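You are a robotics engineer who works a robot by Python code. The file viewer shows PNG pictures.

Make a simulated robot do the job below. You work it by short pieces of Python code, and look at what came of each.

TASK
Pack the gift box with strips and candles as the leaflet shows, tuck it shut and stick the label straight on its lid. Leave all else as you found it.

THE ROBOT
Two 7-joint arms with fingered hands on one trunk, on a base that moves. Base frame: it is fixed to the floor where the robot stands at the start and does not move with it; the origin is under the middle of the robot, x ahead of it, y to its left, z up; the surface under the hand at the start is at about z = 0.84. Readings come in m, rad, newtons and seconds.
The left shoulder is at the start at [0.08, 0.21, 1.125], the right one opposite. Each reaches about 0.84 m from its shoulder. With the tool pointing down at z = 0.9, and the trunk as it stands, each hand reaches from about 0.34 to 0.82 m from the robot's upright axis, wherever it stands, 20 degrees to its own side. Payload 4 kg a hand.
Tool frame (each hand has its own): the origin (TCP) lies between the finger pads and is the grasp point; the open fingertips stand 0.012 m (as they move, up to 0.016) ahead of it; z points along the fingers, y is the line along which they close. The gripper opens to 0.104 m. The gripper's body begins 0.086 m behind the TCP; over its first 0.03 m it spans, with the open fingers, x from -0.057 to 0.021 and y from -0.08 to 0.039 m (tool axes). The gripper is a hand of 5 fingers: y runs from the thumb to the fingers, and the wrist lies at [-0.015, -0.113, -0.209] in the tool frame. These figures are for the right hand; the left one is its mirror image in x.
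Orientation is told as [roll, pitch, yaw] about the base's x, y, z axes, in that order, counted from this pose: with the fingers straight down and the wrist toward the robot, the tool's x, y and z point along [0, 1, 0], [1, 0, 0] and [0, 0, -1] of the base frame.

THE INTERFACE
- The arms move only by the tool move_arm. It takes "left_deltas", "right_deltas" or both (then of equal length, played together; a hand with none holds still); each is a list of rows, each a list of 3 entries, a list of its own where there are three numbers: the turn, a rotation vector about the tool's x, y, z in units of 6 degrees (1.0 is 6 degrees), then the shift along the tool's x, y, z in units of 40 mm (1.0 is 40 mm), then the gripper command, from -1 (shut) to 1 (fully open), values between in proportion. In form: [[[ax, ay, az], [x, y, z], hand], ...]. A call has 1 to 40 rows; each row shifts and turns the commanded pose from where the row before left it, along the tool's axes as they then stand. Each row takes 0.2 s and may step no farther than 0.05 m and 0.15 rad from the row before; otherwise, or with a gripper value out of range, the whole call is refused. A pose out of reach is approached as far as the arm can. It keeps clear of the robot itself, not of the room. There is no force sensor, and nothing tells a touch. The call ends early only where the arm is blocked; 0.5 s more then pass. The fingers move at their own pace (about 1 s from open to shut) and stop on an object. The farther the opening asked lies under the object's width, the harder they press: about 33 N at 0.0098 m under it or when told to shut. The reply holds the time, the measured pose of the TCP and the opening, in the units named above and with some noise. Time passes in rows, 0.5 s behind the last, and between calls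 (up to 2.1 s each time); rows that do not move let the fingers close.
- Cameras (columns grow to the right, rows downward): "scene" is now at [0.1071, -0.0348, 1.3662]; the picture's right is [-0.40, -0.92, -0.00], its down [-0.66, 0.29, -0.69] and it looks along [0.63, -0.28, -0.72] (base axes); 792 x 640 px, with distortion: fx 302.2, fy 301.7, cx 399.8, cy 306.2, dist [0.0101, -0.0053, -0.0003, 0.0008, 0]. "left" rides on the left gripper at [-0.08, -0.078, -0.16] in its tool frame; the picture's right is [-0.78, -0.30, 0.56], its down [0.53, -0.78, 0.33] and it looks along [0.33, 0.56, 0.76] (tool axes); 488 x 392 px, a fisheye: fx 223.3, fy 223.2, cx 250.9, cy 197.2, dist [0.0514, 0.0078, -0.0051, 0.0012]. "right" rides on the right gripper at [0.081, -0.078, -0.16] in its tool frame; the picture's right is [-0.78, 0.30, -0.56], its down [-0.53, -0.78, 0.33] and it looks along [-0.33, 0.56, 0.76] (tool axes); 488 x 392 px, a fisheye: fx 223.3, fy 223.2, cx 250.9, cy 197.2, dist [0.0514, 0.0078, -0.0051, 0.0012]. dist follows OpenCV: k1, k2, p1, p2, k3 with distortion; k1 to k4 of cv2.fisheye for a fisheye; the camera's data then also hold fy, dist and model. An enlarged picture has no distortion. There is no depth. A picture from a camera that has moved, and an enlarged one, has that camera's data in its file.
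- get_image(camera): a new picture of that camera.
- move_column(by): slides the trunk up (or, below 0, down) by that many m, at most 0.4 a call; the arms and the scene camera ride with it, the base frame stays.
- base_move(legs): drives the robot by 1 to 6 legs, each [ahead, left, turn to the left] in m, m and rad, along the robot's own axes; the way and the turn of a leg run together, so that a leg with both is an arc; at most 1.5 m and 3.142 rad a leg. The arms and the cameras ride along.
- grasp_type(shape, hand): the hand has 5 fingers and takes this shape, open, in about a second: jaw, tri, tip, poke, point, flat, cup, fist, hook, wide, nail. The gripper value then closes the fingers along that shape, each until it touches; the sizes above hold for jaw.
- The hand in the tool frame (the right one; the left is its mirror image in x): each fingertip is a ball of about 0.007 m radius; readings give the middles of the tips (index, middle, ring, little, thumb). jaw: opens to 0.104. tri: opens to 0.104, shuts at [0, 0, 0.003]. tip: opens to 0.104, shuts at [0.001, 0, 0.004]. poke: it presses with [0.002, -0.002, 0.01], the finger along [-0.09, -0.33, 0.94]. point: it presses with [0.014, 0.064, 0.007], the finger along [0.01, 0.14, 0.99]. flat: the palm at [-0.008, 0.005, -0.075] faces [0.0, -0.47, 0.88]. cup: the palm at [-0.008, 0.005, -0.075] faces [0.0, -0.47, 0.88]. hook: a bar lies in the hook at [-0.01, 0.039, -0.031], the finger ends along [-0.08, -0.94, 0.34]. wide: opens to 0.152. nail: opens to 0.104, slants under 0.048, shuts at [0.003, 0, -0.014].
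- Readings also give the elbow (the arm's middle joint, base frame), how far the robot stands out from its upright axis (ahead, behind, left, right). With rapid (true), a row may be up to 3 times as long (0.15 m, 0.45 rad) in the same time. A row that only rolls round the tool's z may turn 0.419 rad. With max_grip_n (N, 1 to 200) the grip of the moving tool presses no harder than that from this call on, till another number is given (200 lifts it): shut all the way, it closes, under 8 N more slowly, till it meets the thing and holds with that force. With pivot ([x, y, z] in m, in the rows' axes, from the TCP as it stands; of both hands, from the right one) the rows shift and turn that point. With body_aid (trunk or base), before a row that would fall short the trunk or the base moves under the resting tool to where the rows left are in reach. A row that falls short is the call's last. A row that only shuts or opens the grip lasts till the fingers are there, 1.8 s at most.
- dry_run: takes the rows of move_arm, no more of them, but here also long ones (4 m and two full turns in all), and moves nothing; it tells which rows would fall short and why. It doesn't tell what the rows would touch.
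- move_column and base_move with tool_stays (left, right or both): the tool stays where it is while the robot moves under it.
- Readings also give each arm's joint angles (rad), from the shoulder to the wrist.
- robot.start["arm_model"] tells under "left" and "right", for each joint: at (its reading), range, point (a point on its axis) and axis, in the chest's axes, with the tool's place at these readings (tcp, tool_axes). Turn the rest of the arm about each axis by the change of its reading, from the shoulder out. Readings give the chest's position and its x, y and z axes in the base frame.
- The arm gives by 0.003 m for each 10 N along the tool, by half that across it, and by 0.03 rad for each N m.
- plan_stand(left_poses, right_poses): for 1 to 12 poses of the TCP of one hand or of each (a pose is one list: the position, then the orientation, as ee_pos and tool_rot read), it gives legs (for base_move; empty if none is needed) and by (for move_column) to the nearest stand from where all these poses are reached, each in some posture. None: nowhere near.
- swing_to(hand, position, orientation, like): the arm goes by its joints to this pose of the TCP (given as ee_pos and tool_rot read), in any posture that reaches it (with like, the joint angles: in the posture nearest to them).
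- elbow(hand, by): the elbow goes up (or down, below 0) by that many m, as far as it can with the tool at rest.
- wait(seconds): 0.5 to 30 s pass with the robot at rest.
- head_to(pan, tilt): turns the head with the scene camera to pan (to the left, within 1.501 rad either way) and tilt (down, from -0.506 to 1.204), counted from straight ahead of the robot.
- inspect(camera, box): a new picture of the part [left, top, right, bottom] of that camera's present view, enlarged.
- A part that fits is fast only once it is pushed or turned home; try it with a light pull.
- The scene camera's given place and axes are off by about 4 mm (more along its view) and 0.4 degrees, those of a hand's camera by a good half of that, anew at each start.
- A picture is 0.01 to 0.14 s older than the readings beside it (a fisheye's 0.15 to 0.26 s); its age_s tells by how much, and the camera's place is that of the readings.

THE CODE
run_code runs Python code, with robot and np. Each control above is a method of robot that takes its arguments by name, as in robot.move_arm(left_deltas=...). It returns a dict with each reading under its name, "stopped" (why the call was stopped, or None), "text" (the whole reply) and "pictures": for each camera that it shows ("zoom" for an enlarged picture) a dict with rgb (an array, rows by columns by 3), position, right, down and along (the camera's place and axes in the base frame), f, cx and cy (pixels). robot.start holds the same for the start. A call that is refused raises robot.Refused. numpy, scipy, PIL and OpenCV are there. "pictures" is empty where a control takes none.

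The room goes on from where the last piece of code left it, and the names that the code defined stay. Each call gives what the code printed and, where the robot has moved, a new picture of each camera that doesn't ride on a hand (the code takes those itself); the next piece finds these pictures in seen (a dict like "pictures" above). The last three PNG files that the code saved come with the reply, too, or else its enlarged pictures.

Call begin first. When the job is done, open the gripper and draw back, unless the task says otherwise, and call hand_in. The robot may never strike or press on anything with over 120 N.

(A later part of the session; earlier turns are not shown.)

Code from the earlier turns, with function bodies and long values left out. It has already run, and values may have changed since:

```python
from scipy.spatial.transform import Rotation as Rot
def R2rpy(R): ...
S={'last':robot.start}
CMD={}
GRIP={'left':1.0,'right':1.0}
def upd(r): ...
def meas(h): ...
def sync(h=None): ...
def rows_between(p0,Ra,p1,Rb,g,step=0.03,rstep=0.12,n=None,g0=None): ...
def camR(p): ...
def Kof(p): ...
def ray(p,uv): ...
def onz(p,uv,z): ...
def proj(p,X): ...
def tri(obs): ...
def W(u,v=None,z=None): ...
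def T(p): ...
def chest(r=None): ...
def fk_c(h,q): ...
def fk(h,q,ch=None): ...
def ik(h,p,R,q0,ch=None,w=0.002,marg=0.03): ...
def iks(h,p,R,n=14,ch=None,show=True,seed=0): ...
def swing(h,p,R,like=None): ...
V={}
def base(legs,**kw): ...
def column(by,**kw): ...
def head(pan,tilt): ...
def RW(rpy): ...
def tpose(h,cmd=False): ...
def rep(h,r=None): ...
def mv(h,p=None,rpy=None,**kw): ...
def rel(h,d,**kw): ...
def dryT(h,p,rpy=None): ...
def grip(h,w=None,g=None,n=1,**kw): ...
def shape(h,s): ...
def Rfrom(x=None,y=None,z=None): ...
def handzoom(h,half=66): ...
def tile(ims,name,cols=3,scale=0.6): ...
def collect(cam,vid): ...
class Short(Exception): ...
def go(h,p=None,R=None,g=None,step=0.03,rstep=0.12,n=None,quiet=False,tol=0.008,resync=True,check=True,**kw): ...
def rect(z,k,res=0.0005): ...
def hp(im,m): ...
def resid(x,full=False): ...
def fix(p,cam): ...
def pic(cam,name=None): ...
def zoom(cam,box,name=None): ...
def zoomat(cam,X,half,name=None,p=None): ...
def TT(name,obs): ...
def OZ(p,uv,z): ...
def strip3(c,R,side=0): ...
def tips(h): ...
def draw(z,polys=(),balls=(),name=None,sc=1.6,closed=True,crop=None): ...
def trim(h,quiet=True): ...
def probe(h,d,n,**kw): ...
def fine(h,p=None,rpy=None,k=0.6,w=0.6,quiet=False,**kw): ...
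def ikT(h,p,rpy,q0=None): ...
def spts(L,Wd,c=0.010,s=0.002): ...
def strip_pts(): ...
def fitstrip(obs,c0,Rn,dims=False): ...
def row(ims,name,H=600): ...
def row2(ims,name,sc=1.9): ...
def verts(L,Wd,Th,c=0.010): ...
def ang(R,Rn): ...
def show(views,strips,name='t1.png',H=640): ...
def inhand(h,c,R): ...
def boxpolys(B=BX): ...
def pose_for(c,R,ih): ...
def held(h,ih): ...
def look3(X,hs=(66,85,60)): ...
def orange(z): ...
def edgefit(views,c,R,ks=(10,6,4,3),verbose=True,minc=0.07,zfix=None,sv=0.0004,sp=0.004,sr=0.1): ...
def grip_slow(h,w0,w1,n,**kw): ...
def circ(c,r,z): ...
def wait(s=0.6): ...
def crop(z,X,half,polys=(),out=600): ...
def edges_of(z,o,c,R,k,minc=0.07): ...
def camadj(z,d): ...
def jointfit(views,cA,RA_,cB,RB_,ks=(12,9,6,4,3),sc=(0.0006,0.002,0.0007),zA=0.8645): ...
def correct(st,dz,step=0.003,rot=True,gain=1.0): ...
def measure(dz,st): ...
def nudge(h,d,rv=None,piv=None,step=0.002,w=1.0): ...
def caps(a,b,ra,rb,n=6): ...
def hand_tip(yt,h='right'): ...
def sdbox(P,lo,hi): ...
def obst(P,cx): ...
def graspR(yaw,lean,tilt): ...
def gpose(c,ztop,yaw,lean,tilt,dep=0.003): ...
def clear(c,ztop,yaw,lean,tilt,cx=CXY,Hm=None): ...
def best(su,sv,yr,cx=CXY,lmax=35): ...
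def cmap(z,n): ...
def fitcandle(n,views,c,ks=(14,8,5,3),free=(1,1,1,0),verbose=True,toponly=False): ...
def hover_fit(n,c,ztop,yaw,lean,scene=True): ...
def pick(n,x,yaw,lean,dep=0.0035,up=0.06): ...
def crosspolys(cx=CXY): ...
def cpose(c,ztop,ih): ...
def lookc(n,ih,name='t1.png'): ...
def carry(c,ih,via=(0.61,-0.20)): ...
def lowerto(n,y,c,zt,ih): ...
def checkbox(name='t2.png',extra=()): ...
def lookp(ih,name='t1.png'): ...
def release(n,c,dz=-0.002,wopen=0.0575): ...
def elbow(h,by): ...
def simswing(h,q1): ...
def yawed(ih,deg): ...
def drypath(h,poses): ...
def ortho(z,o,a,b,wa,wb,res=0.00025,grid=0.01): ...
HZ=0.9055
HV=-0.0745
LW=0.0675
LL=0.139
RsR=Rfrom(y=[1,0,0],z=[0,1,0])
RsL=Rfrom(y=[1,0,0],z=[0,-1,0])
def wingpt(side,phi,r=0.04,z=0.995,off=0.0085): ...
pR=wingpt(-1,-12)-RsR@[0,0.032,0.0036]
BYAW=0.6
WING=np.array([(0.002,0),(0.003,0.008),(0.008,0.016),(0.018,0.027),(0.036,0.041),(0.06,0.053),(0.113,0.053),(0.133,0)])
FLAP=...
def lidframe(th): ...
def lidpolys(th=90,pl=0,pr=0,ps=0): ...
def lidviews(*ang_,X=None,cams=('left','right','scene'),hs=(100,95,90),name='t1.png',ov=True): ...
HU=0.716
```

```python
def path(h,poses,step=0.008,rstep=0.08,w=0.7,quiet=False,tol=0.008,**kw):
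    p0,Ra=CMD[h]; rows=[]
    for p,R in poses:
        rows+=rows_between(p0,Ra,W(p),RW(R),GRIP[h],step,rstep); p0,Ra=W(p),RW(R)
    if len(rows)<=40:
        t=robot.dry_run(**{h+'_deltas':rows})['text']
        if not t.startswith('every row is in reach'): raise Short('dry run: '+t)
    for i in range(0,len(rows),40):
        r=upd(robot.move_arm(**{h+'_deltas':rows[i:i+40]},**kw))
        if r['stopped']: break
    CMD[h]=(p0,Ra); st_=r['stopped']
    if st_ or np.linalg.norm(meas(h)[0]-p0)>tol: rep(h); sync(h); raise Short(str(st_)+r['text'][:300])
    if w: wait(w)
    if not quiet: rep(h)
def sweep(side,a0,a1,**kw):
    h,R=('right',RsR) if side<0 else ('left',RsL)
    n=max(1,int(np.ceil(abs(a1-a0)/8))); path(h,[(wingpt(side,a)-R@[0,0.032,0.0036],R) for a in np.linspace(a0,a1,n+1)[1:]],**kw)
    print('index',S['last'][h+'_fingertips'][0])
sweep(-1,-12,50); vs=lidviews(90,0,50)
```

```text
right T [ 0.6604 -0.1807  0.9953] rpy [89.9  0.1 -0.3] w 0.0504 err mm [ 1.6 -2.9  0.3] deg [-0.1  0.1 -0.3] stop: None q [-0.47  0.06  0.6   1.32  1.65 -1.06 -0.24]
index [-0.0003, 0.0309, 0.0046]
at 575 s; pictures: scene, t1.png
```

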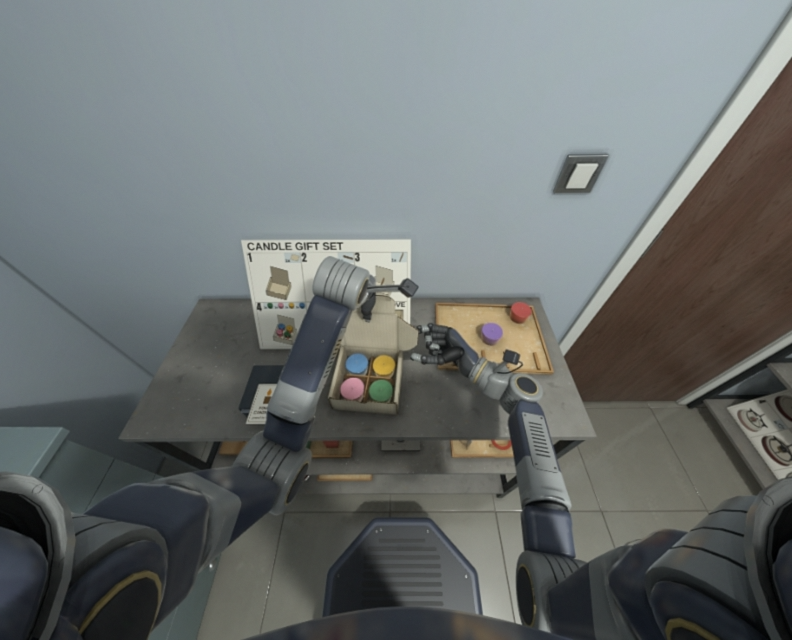

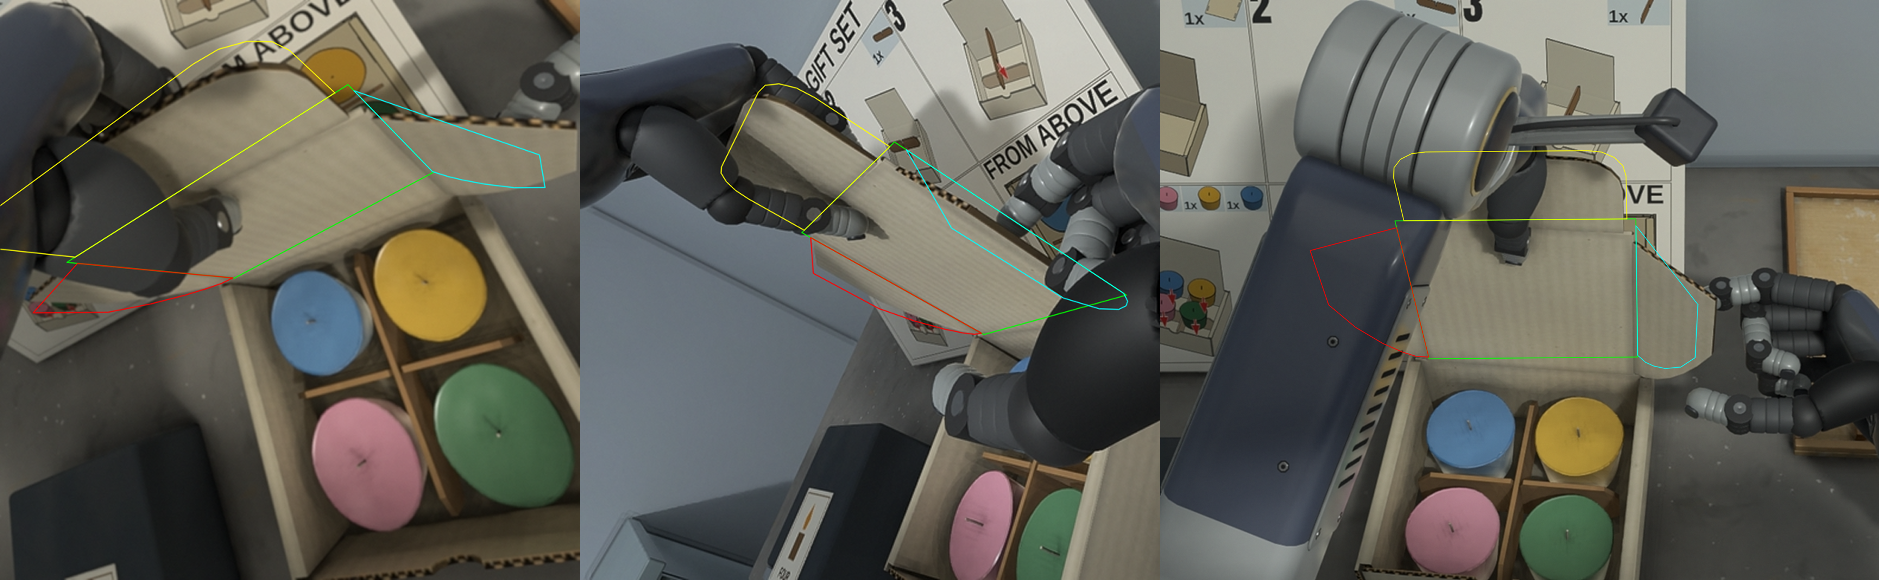

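```python
p,R=tpose('right',True); path('right',[(p+[0.022,-0.022,0],R),(p+[0.025,-0.05,0],R)])
print(S['last']['left_fingertips']); rep('left')
vs=lidviews(90,0,0,ov=False)
zb=zoomat('scene',[0.66,-0.075,0.93],75,'z1.png')
```

```text
right T [ 0.6846 -0.2292  0.9961] rpy [89.8  0.1 -0.1] w 0.0498 err mm [ 0.7 -1.4  1.1] deg [-0.2  0.1 -0.1] stop: None q [-0.29  0.2   0.67  1.2   1.52 -1.27 -0.23]
[[-0.0061, 0.0038, 0.0024], [0.0109, 0.0043, 0.0047], [0.0283, 0.0049, 0.001], [0.0433, 0.0063, -0.013], [0.0003, -0.0115, 0.0023]]
left T [ 0.7156 -0.0754  1.0342] rpy [ 0.1  0.1 -0. ] w 0.0034 err mm [-0.9 -0.9  0.2] deg [ 0.1  0.1 -0.6] stop: None q [-0.13  0.55 -0.26  1.65 -0.1  -1.58  0.37]
at 577 s; pictures: scene, t1.png, z1.png
```

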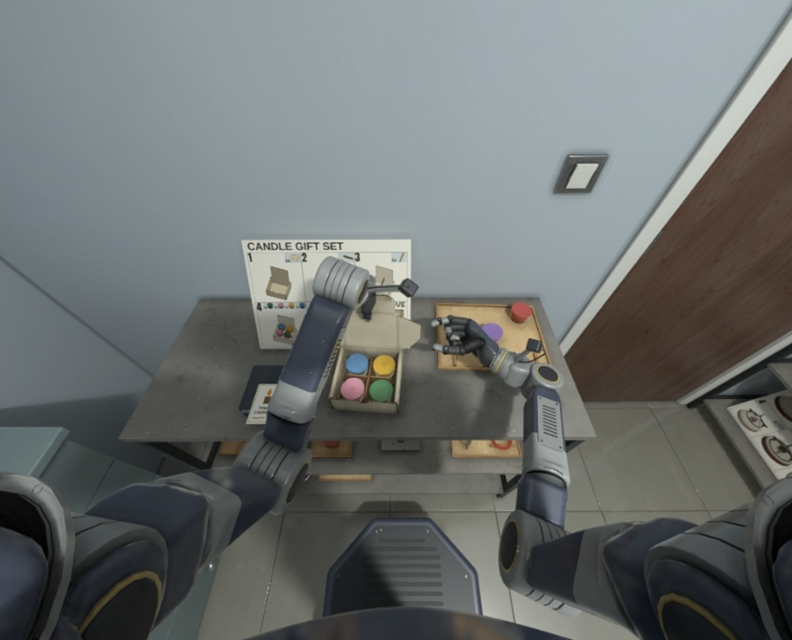

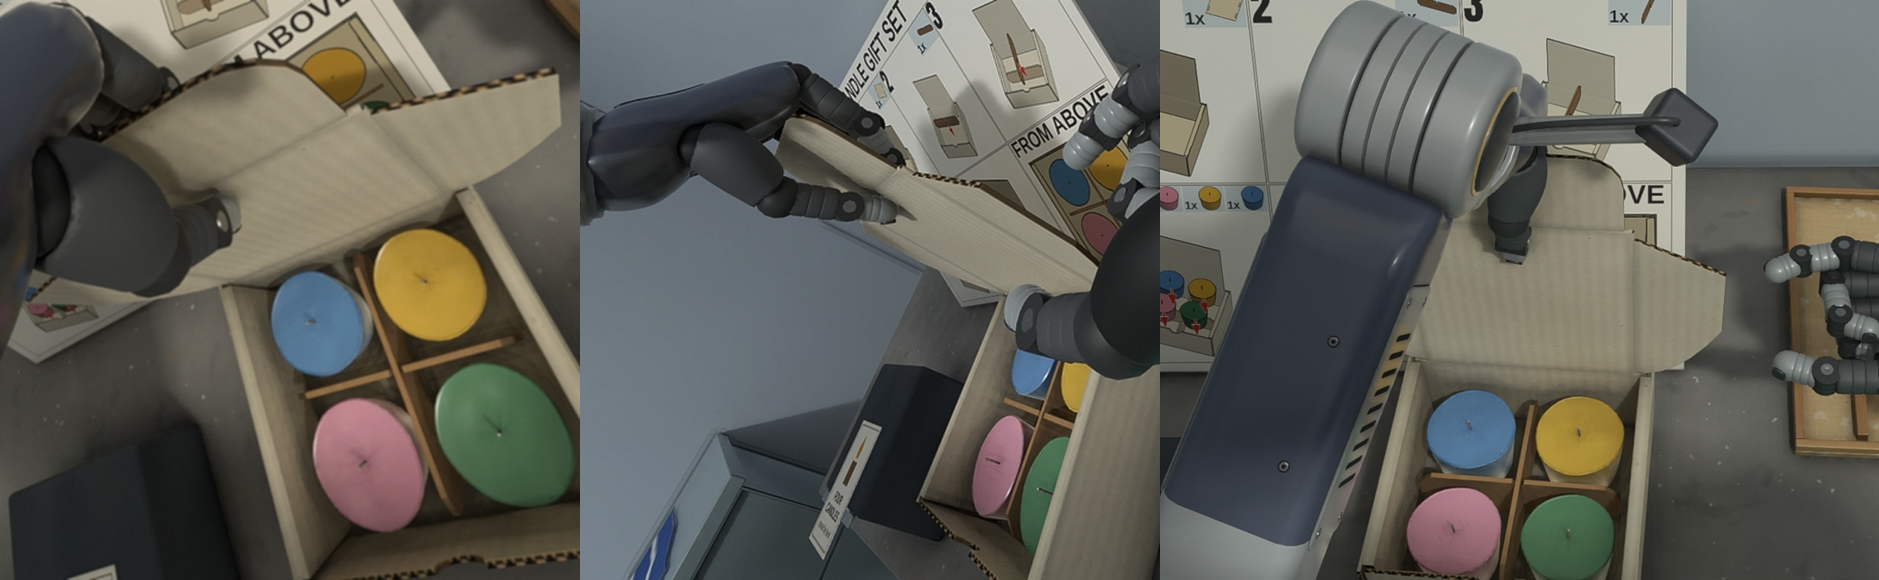

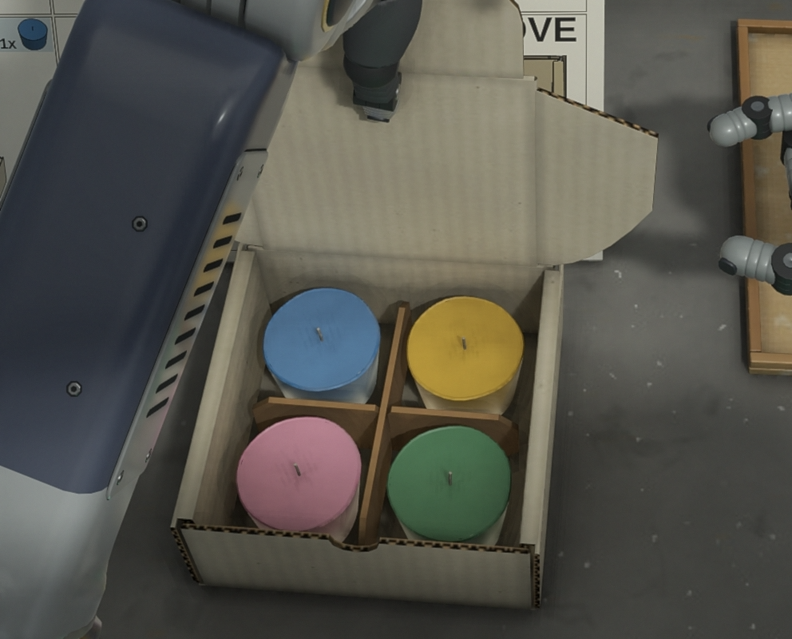

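```python
BD=dict(L=0.1455,Wd=0.1595)
def setbox(z,uvs,verbose=True):
    """uvs: outer top corners FL, FR, BR, BL (None if hidden)"""
    global HU,HV,BYAW,BC
    M=np.array([(-1,1),(-1,-1),(1,-1),(1,1)])*[BD['L']/2,BD['Wd']/2]; i=[k for k,u in enumerate(uvs) if u is not None]
    P=OZ(z,[uvs[k] for k in i],HZ)[:,:2]; A=M[i]-M[i].mean(0); Q=P-P.mean(0)
    a=np.arctan2((A[:,0]*Q[:,1]-A[:,1]*Q[:,0]).sum(),(A*Q).sum()); R2=np.array([[np.cos(a),-np.sin(a)],[np.sin(a),np.cos(a)]])
    BC=P.mean(0)-R2@M[i].mean(0); BYAW=np.degrees(a); HU,HV=BC+R2@[0.0722,0]
    if verbose: print('box centre',BC,'yaw %.1f'%BYAW,'hinge',round(HU,4),round(HV,4),'res',np.round(np.abs(M[i]@R2.T+BC-P).max()*1000,1))
setbox(zb,[(172,527),(546,553),(563,265),(240,244)])
grip('left',g=-1,max_grip_n=33,n=3); wait(1.0); print(S['last']['left_fingertips'])
zb=zoomat('scene',[0.66,-0.075,0.93],75,'z1.png')
```

```text
box centre [ 0.6381 -0.0687] yaw -3.9 hinge 0.7101 -0.0736 res 1.5
left T [ 0.7159 -0.0743  1.033 ] rpy [-0.2  0.   0.2] w 0.0 err mm [-0.6  0.2 -1. ] deg [-0.2 -0.  -0.4] stop: None q [-0.13  0.54 -0.26  1.66 -0.1  -1.58  0.37]
[[-0.005, 0.0041, 0.0019], [0.013, 0.0026, 0.0026], [0.0269, 0.0027, -0.0008], [0.0422, 0.0023, -0.0132], [-0.0017, -0.0069, 0.0004]]
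at 579 s; pictures: scene, z1.png
```

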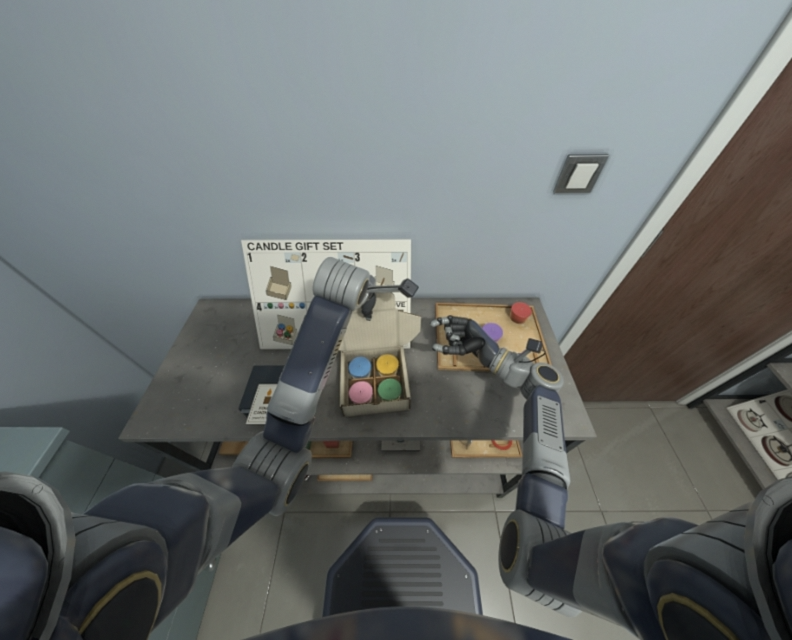

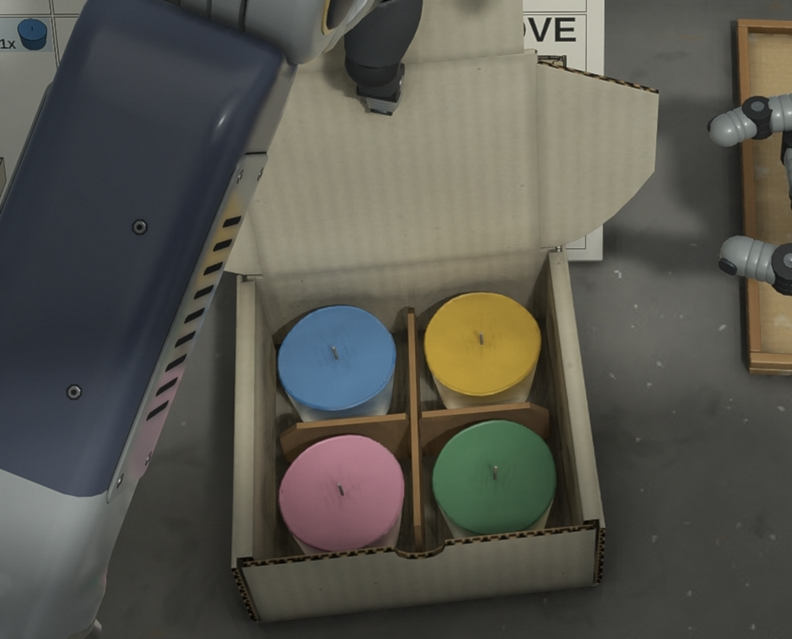

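```python
setbox(zb,[(232,569),(605,529),(567,249),(237,277)])
def wingpt(side,phi,r=0.04,z=0.995,off=0.0085):
    a=np.radians(phi); d=np.array([-np.sin(a),side*np.cos(a),0]); n=np.array([np.cos(a),side*np.sin(a),0])
    return WC[side]+[0,0,z]+r*d+off*n
WC={-1:np.array([0.716,HV-LW,0])}
pR=wingpt(-1,-20)-RsR@[0,0.032,0.0036]
path('right',[(pR+[0,-0.025,0],RsR),(pR,RsR)])
sweep(-1,-20,75); print(S['last']['left_fingertips'])
vs=lidviews(90,0,50,ov=False); zb=zoomat('scene',[0.66,-0.075,0.93],75,'z1.png')
```

```text
box centre [ 0.6339 -0.083 ] yaw 6.3 hinge 0.7056 -0.0751 res 1.0
right T [ 0.7066 -0.1799  0.9966] rpy [89.8  0.1 -0.1] w 0.0498 err mm [0.9 0.9 1.6] deg [-0.2  0.1 -0.1] stop: None q [-0.38  0.24  0.63  1.15  1.53 -1.13 -0.25]
right T [ 0.6493 -0.1674  0.9951] rpy [89.8  0.3 -0.3] w 0.0492 err mm [ 1.7 -2.6  0.1] deg [-0.2  0.3 -0.3] stop: None q [-0.51  0.01  0.56  1.36  1.7  -0.99 -0.25]
index [0.0006, 0.0321, 0.0043]
[[-0.0058, 0.0035, 0.0021], [0.0092, 0.003, 0.0031], [0.0267, 0.0034, 0.0012], [0.0407, 0.0036, -0.0128], [-0.0012, -0.008, 0.0019]]
at 586 s; pictures: scene, t1.png, z1.png
```

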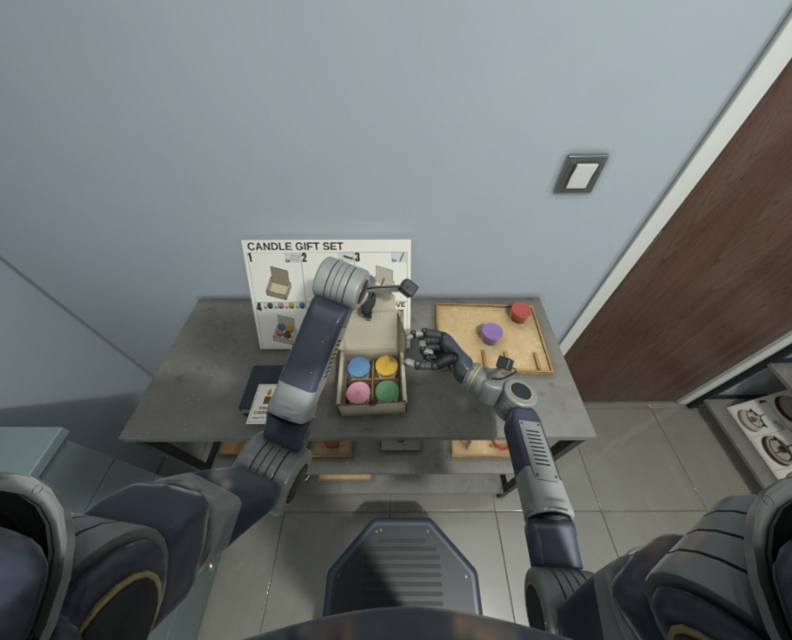

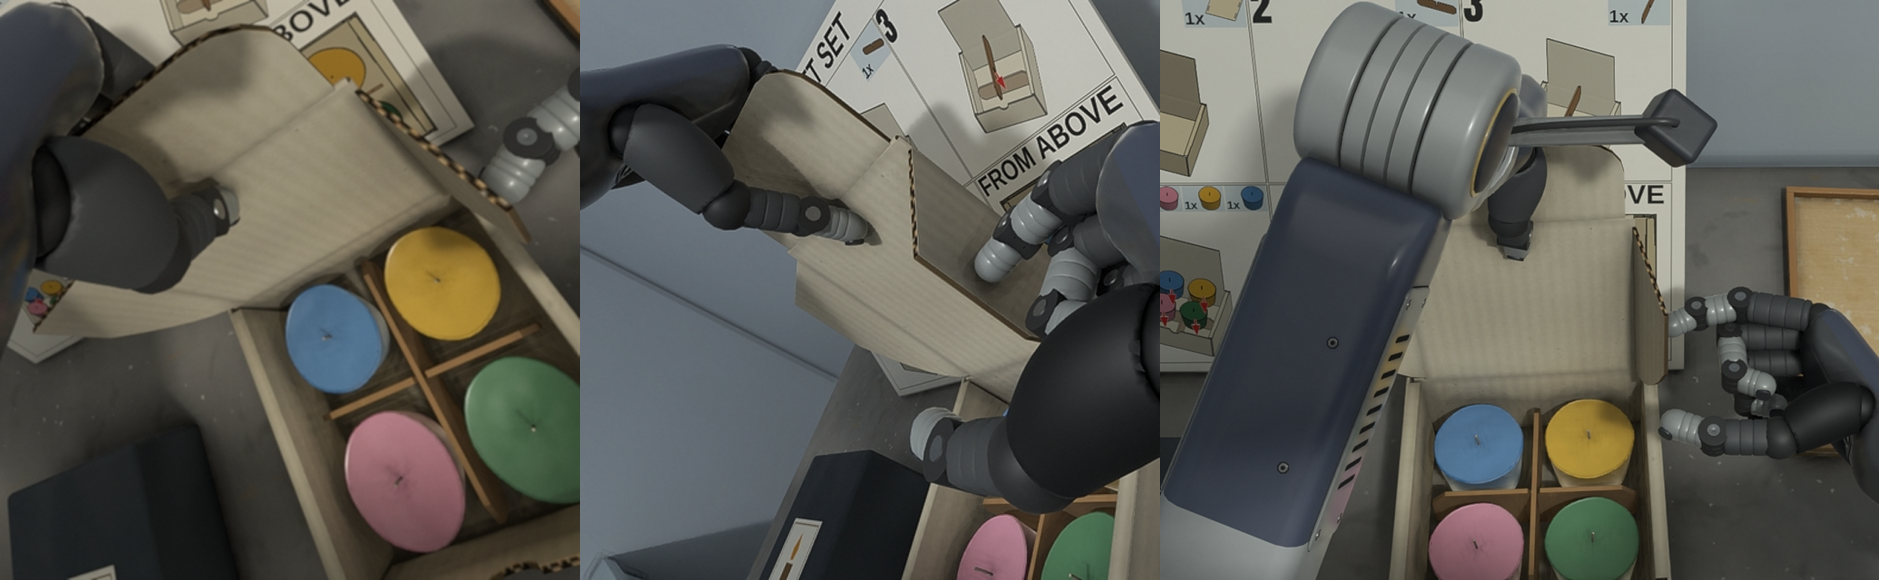

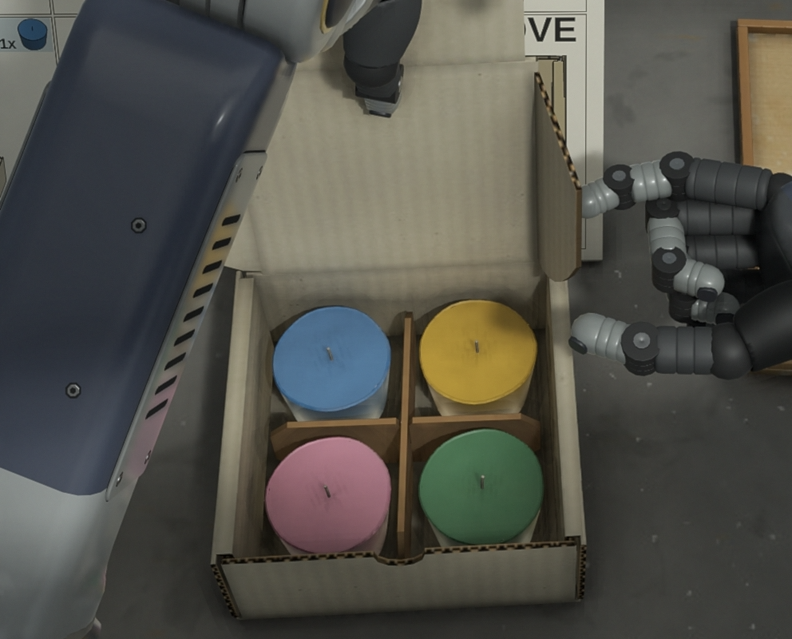

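```python
setbox(zb,[(212,565),(586,544),(567,264),(236,274)])
WC={-1:np.array([0.7135,-0.1415,0])}
sweep(-1,75,122)
z1=zoomat('scene',[0.68,-0.075,0.96],70); l1=zoomat('left',[0.69,-0.11,0.98],90)
sweep(-1,122,60); p,R=tpose('right',True); path('right',[(p+[0,-0.03,0],R)],w=2.0)
z2=zoomat('scene',[0.68,-0.075,0.96],70); l2=zoomat('left',[0.69,-0.11,0.98],90)
row([z1,z2],'t1.png',640); row([l1,l2],'t2.png',600)
```

```text
box centre [ 0.6307 -0.0785] yaw 3.0 hinge 0.7028 -0.0748 res 2.4
right T [ 0.6438 -0.1322  0.996 ] rpy [90.  -0.1 -0.2] w 0.0489 err mm [ 0.7 -1.1  1. ] deg [-0.  -0.1 -0.2] stop: None q [-0.56 -0.    0.49  1.37  1.75 -0.87 -0.27]
index [0.0, 0.0325, 0.0036]
right T [ 0.6514 -0.1733  0.9957] rpy [90.   0.2 -0.1] w 0.0509 err mm [ 0.2 -0.8  0.7] deg [-0.   0.2 -0.1] stop: None q [-0.48  0.03  0.57  1.34  1.68 -1.02 -0.24]
index [0.0, 0.0325, 0.0036]
right T [ 0.6511 -0.2039  0.9963] rpy [90.   0.2 -0.1] w 0.0509 err mm [-0.  -1.4  1.3] deg [-0.   0.2 -0.1] stop: None q [-0.41  0.04  0.62  1.34  1.64 -1.13 -0.23]
at 594 s; pictures: scene, t1.png, t2.png
```

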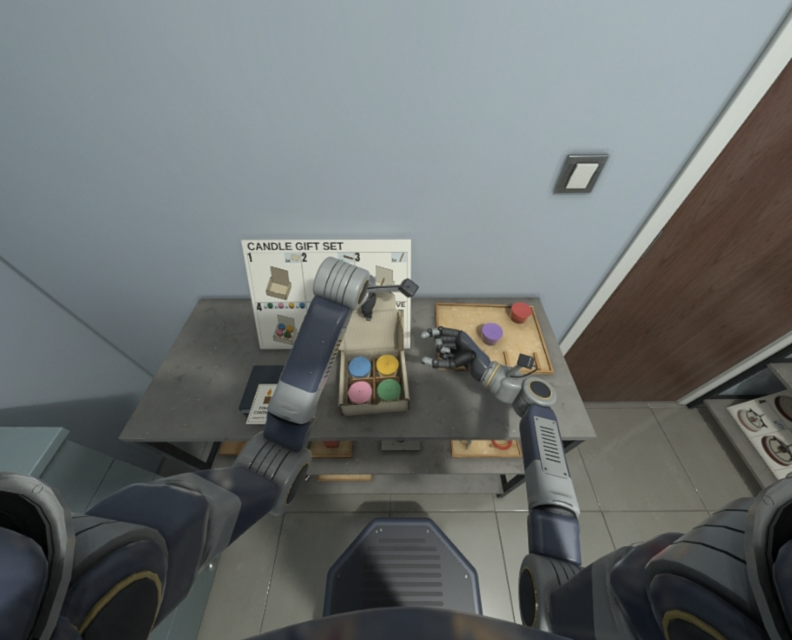

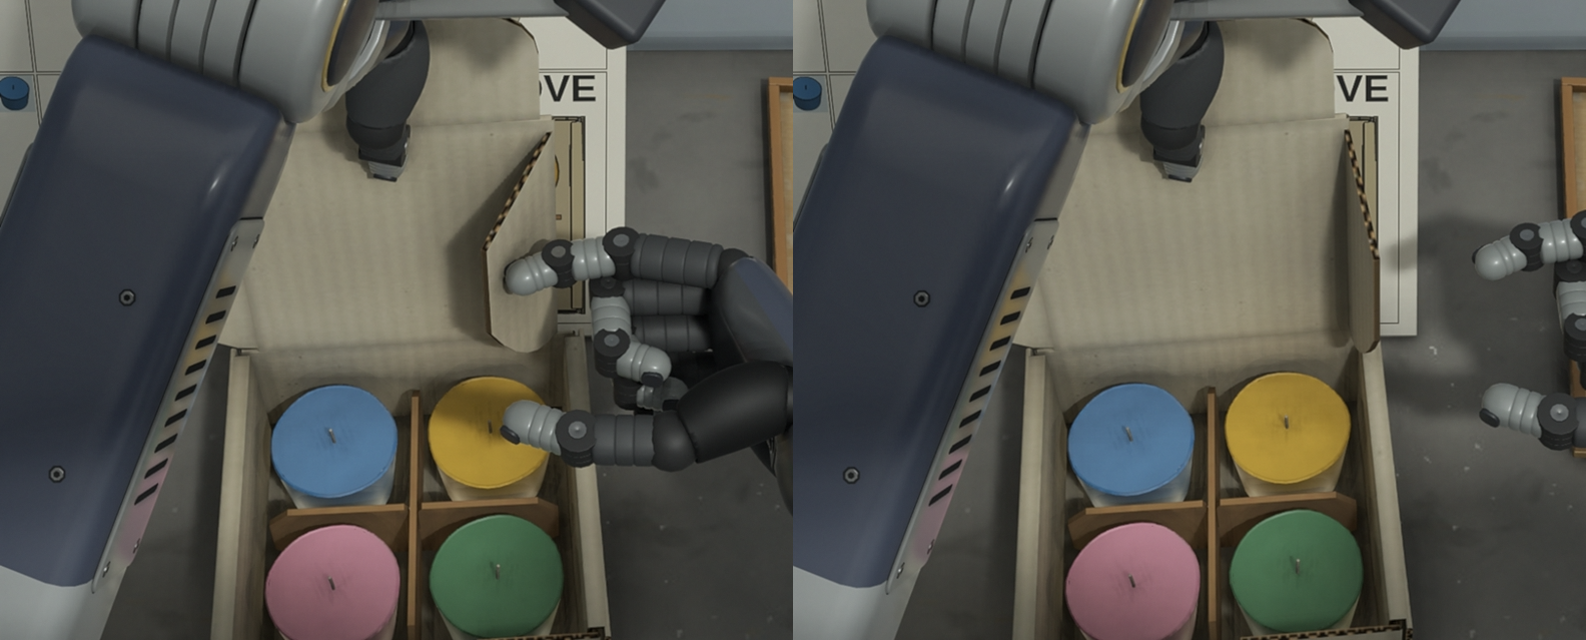

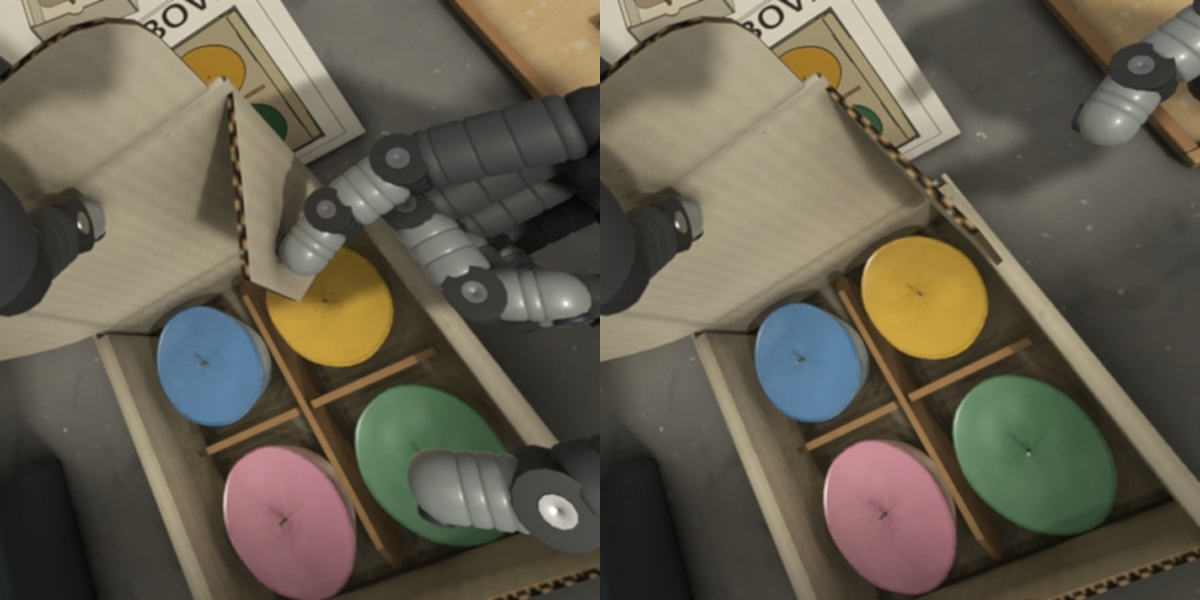

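```python
def ang2(a,b): d=np.array(b)-np.array(a); return np.degrees(np.arctan2(d[1],d[0]))
for z,a,b,w0,w1 in[(z1,(548,133),(486,248),(580,334),(607,628)),(z2,(554,131),(583,253),(583,329),(620,622))]:
    A_=OZ(z,a,1.038);B_=OZ(z,b,1.022); w=ang2(OZ(z,w0,HZ),OZ(z,w1,HZ)); print(A_,B_,'len',np.linalg.norm((A_-B_)[:2]),'fold',90-((ang2(A_,B_)-w+180)%360-180),'box yaw',w%360-180)
zb=zoomat('scene',[0.66,-0.075,0.93],75,'z1.png')
```

```text
[ 0.7165 -0.139   1.038 ] [ 0.6715 -0.1151  1.022 ] len 0.05091375633207638 fold 122.28656786305442 box yaw 4.2658104765439475
[ 0.7177 -0.1416  1.038 ] [ 0.6693 -0.153   1.022 ] len 0.04968817192795538 fold 82.49764179742658 box yaw 5.84504550921568
at 594 s; pictures: z1.png
```

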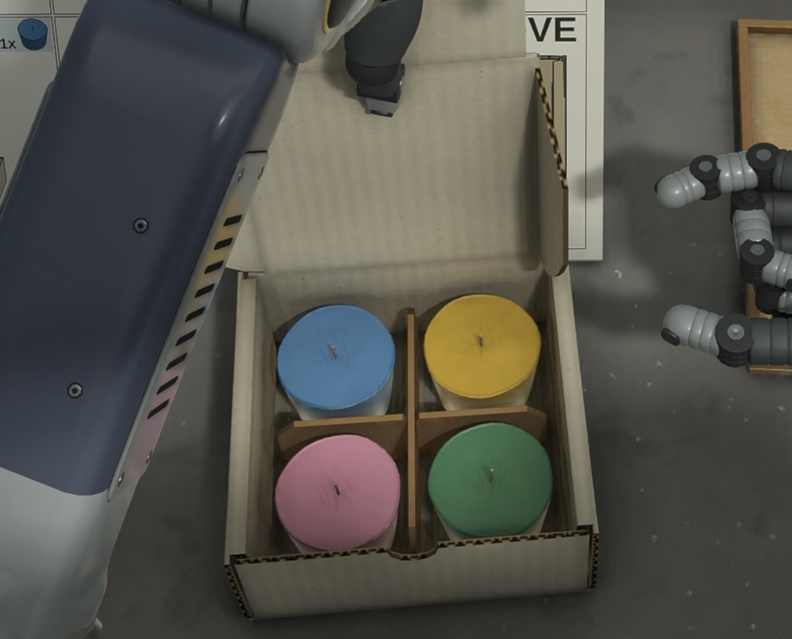

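```python
nudge('left',[-0.005,0,0],w=0)
grip_slow('left',0.0,0.03,4); wait(0.5)
p,R=tpose('left',True); path('left',[(p+[0,0,0.095],R)],step=0.015,w=0)
mv('left',[0.68,0.10,1.14],[0,-10,-20],quiet=True)
mv('left',[0.66,0.17,1.06],Rfrom(y=[1,0,0.0],z=[0,-0.7,-0.7]))
mv('right',[0.65,-0.28,1.02],RsR,quiet=True); wait(0.8)
zb=zoomat('scene',[0.66,-0.075,0.96],85,'z1.png')
```

```text
left T [ 0.7097 -0.0731  1.0333] rpy [-0.1  0.1  0.5] w 0.0006 err mm [-1.8  1.4 -0.7] deg [-0.1  0.1 -0.1] stop: None q [-0.13  0.53 -0.26  1.68 -0.11 -1.59  0.37]
left T [ 0.7102 -0.0766  1.1302] rpy [0.1 0.2 0.4] w 0.0288 err mm [-1.3 -2.1  1.2] deg [ 0.1  0.2 -0.2] stop: None q [-0.16  0.78 -0.23  1.71 -0.07 -1.86  0.35]
left T [0.6609 0.1707 1.0608] rpy [-45.1   0.3   0.1] w 0.0288 err mm [0.9 0.7 0.8] deg [-0.1  0.3  0.1] stop: None q [ 0.48  0.56  0.37  1.47  0.82 -1.86 -0.22]
at 607 s; pictures: scene, z1.png
```

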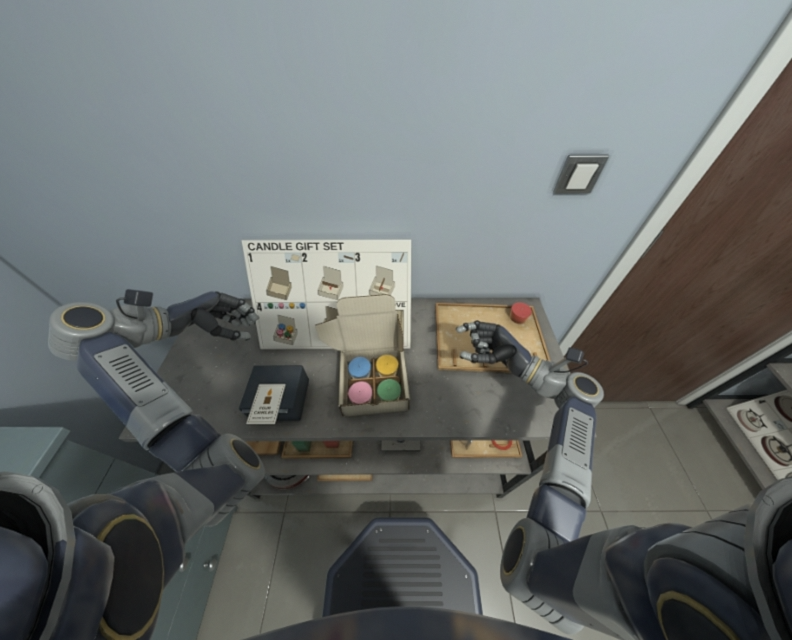

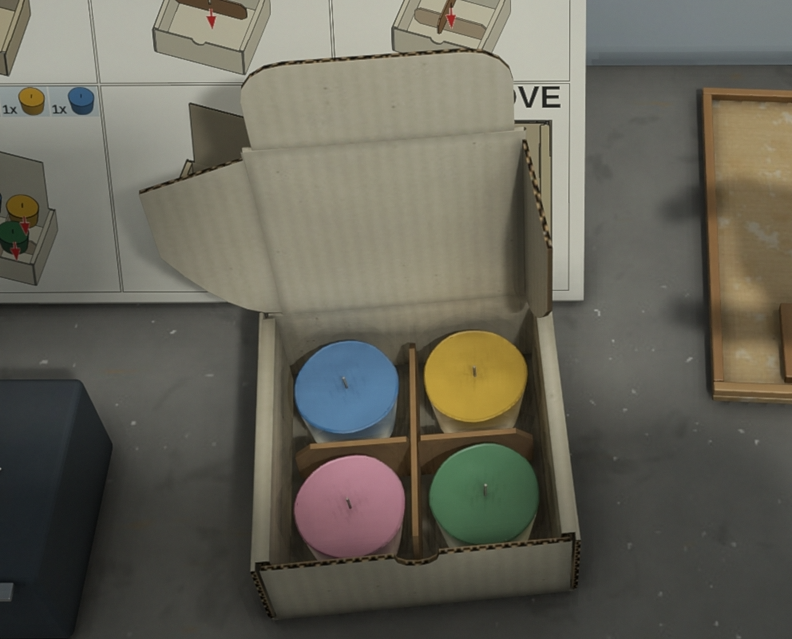

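```python
setbox(zb,[(251,571),(581,540),(552,297),(259,314)])
print('lid top',OZ(zb,[(243,150),(524,128)],HZ+LL))
A=V['a_label'];B=V['b_label']
LB=[TT('label',[(A,a),(B,b)]) for a,b in[((206,456),(169,536)),((423,446),(379,535)),((449,227),(450,263)),((253,235),(257,264))]]
TT('disp back R',[(A,(553,125)),(B,(576,132))]);TT('disp back L',[(A,(188,139)),(B,(214,134))]);TT('bar R',[(A,(501,377)),(B,(471,457))]);TT('disp front bot R',[(A,(563,516)),(B,(565,537))])
mv('right',[0.64,-0.26,1.10],[25,-15,0],quiet=True)
shape('right','jaw'); grip('right',0.03,quiet=True)
mv('right',[0.68,-0.16,1.135],[0,-3,BYAW])
fine('right',[HU+0.001,HV,1.125],[0,0,BYAW]); fine('right')
shape('left','tip'); grip('left',0.05,quiet=True)
vs=lidviews(90,0,82,0,X=[0.70,HV,1.03])
```

```text
box centre [ 0.6327 -0.0811] yaw 5.2 hinge 0.7046 -0.0746 res 3.0
lid top [[ 0.7012 -0.0067  1.0445]
 [ 0.7149 -0.14    1.0445]]
label [0.5121 0.1806 0.915 ] [0.0, 0.0]
label [0.5125 0.1203 0.915 ] [0.1, 0.1]
label [0.6023 0.1209 0.9157] [0.1, 0.1]
label [0.6017 0.1809 0.9159] [0.1, 0.1]
disp back R [0.6532 0.0923 0.9127] [0.2, 0.2]
disp back L [0.6521 0.2103 0.9132] [0.1, 0.1]
bar R [0.5368 0.0996 0.9158] [0.7, 0.7]
disp front bot R [0.5464 0.0913 0.8411] [0.1, 0.1]
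right jaw 0.0971 [[0.0053, 0.0586, 0.0028], [-0.0116, 0.0545, 0.0042], [-0.0278, 0.0501, 0.0024], [-0.0426, 0.0464, -0.0135], [0.0003, -0.0582, 0.0016]]
right T [ 0.6776 -0.1621  1.136 ] rpy [-0.1 -3.2  5. ] w 0.0301 err mm [-2.4 -2.1  1. ] deg [-0.1 -0.2 -0.2] stop: None q [-0.66  0.74  0.18  1.78 -0.39 -1.81  0.17]
right T [ 0.7049 -0.0736  1.1251] rpy [0.1 0.1 5.4] w 0.0301 err mm [-0.6  1.   0.1] deg [0.1 0.1 0.2] stop: None q [-0.74  0.88  0.14  1.43 -0.42 -1.7   0.35]
right T [ 0.7052 -0.0735  1.1254] rpy [0.1 0.1 5.4] w 0.0301 err mm [-0.4  1.1  0.4] deg [0.1 0.1 0.2] stop: None q [-0.74  0.89  0.14  1.43 -0.42 -1.7   0.35]
left tip 0.0986 [[-0.0008, 0.0579, 0.0013], [0.0087, -0.0028, -0.0438], [0.025, -0.0064, -0.0505], [0.0357, -0.0074, -0.0576], [0.0002, -0.0582, 0.0017]]
at 620 s; pictures: scene, t1.png
```

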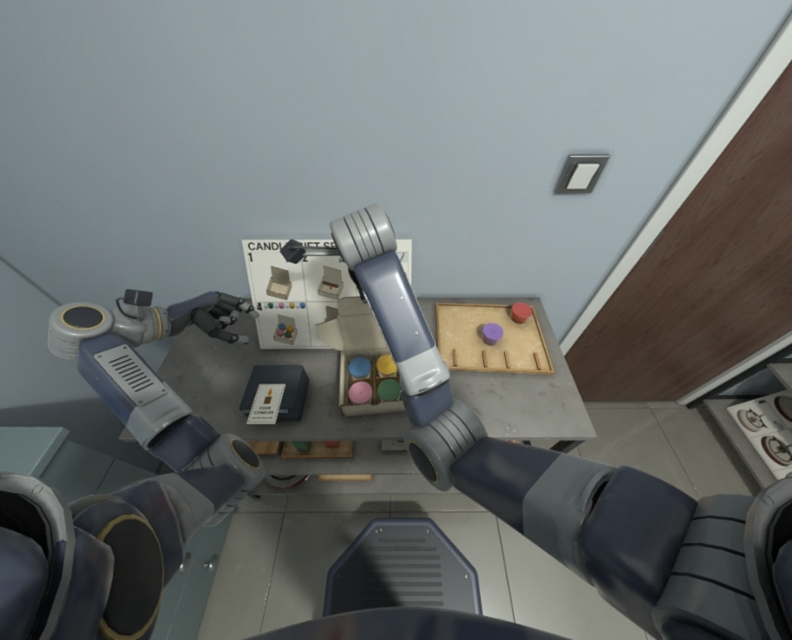

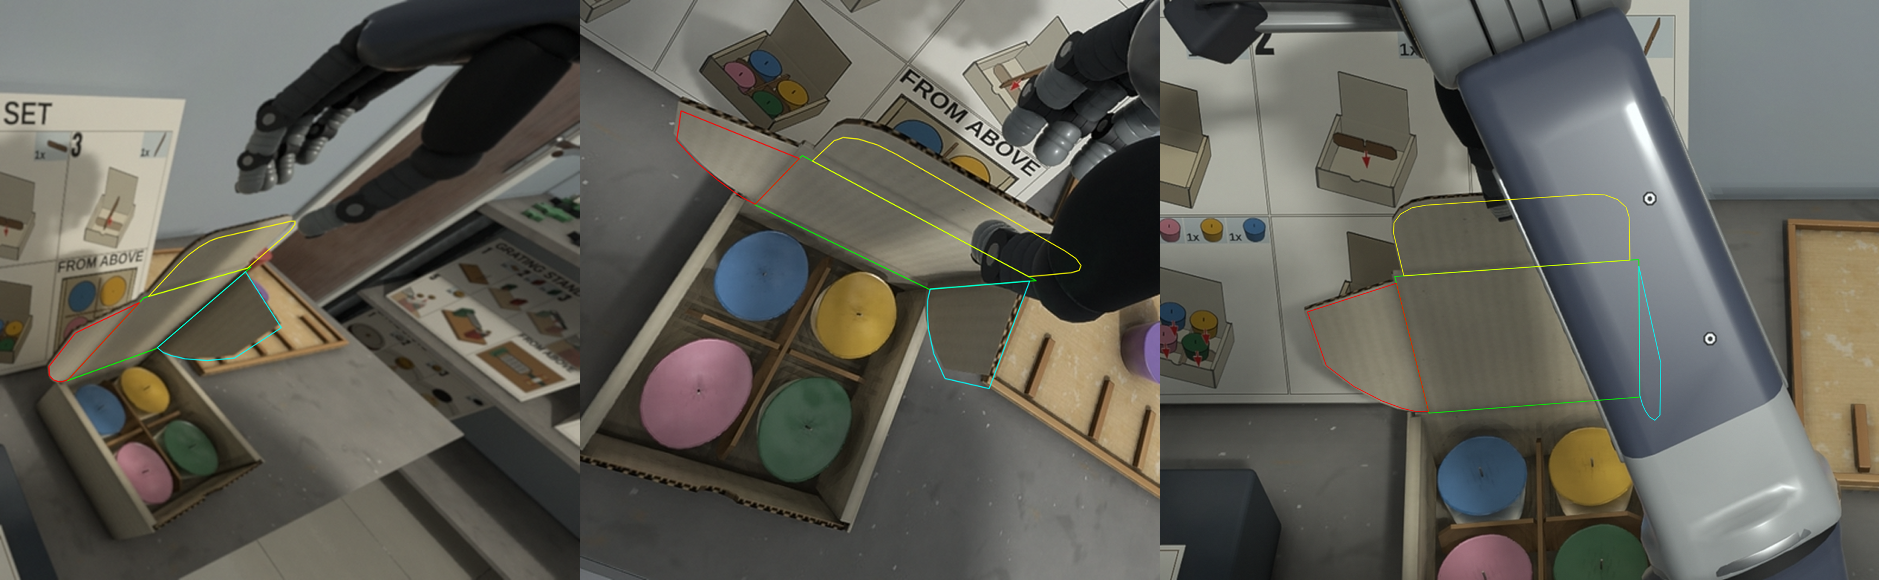

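```python
fine('right',[0.709,-0.0740,1.034],[0,0,4.5],step=0.012); fine('right',quiet=True)
grip('right',0.012,quiet=True); grip('right',g=-1,max_grip_n=8,quiet=True); grip('right',g=-1,max_grip_n=33,n=3,quiet=True); wait(0.8); print(S['last']['right_fingertips'])
RsL=Rfrom(y=[1,0,0],z=[0,-np.cos(np.radians(10)),-np.sin(np.radians(10))])
WC[1]=np.array([0.709,-0.0740+LW,0])
pL=wingpt(1,-22)-RsL@[0,0.032,0.0036]+[0,0,0.003]; print(pL)
mv('left',pL+[0,0.07,0.012],RsL,step=0.02); wait(0.7)
vs=lidviews(90,0,82,0,ov=False); zb=zoomat('scene',[0.66,-0.055,0.93],75,'z1.png')
```

```text
right T [ 0.71   -0.0753  1.0331] rpy [-0.1 -0.2  4.5] w 0.0301 err mm [ 1.  -1.3 -0.9] deg [-0.  -0.2 -0. ] stop: None q [-0.74  0.7   0.14  1.37 -0.4  -1.48  0.44]
[[0.0055, 0.0041, 0.0029], [-0.0067, 0.0021, 0.003], [-0.0269, 0.0016, -0.0011], [-0.0417, 0.0008, -0.0126], [0.0026, -0.008, 0.0026]]
[0.6999 0.0309 0.9986]
left T [0.6992 0.1006 1.0125] rpy [-80.4  -0.3  -0.2] w 0.0501 err mm [-0.6 -0.3  1.9] deg [-0.4 -0.3 -0.2] stop: None q [ 0.35  0.5   0.52  1.    1.18 -1.69 -0.25]
at 631 s; pictures: scene, t1.png, z1.png
```

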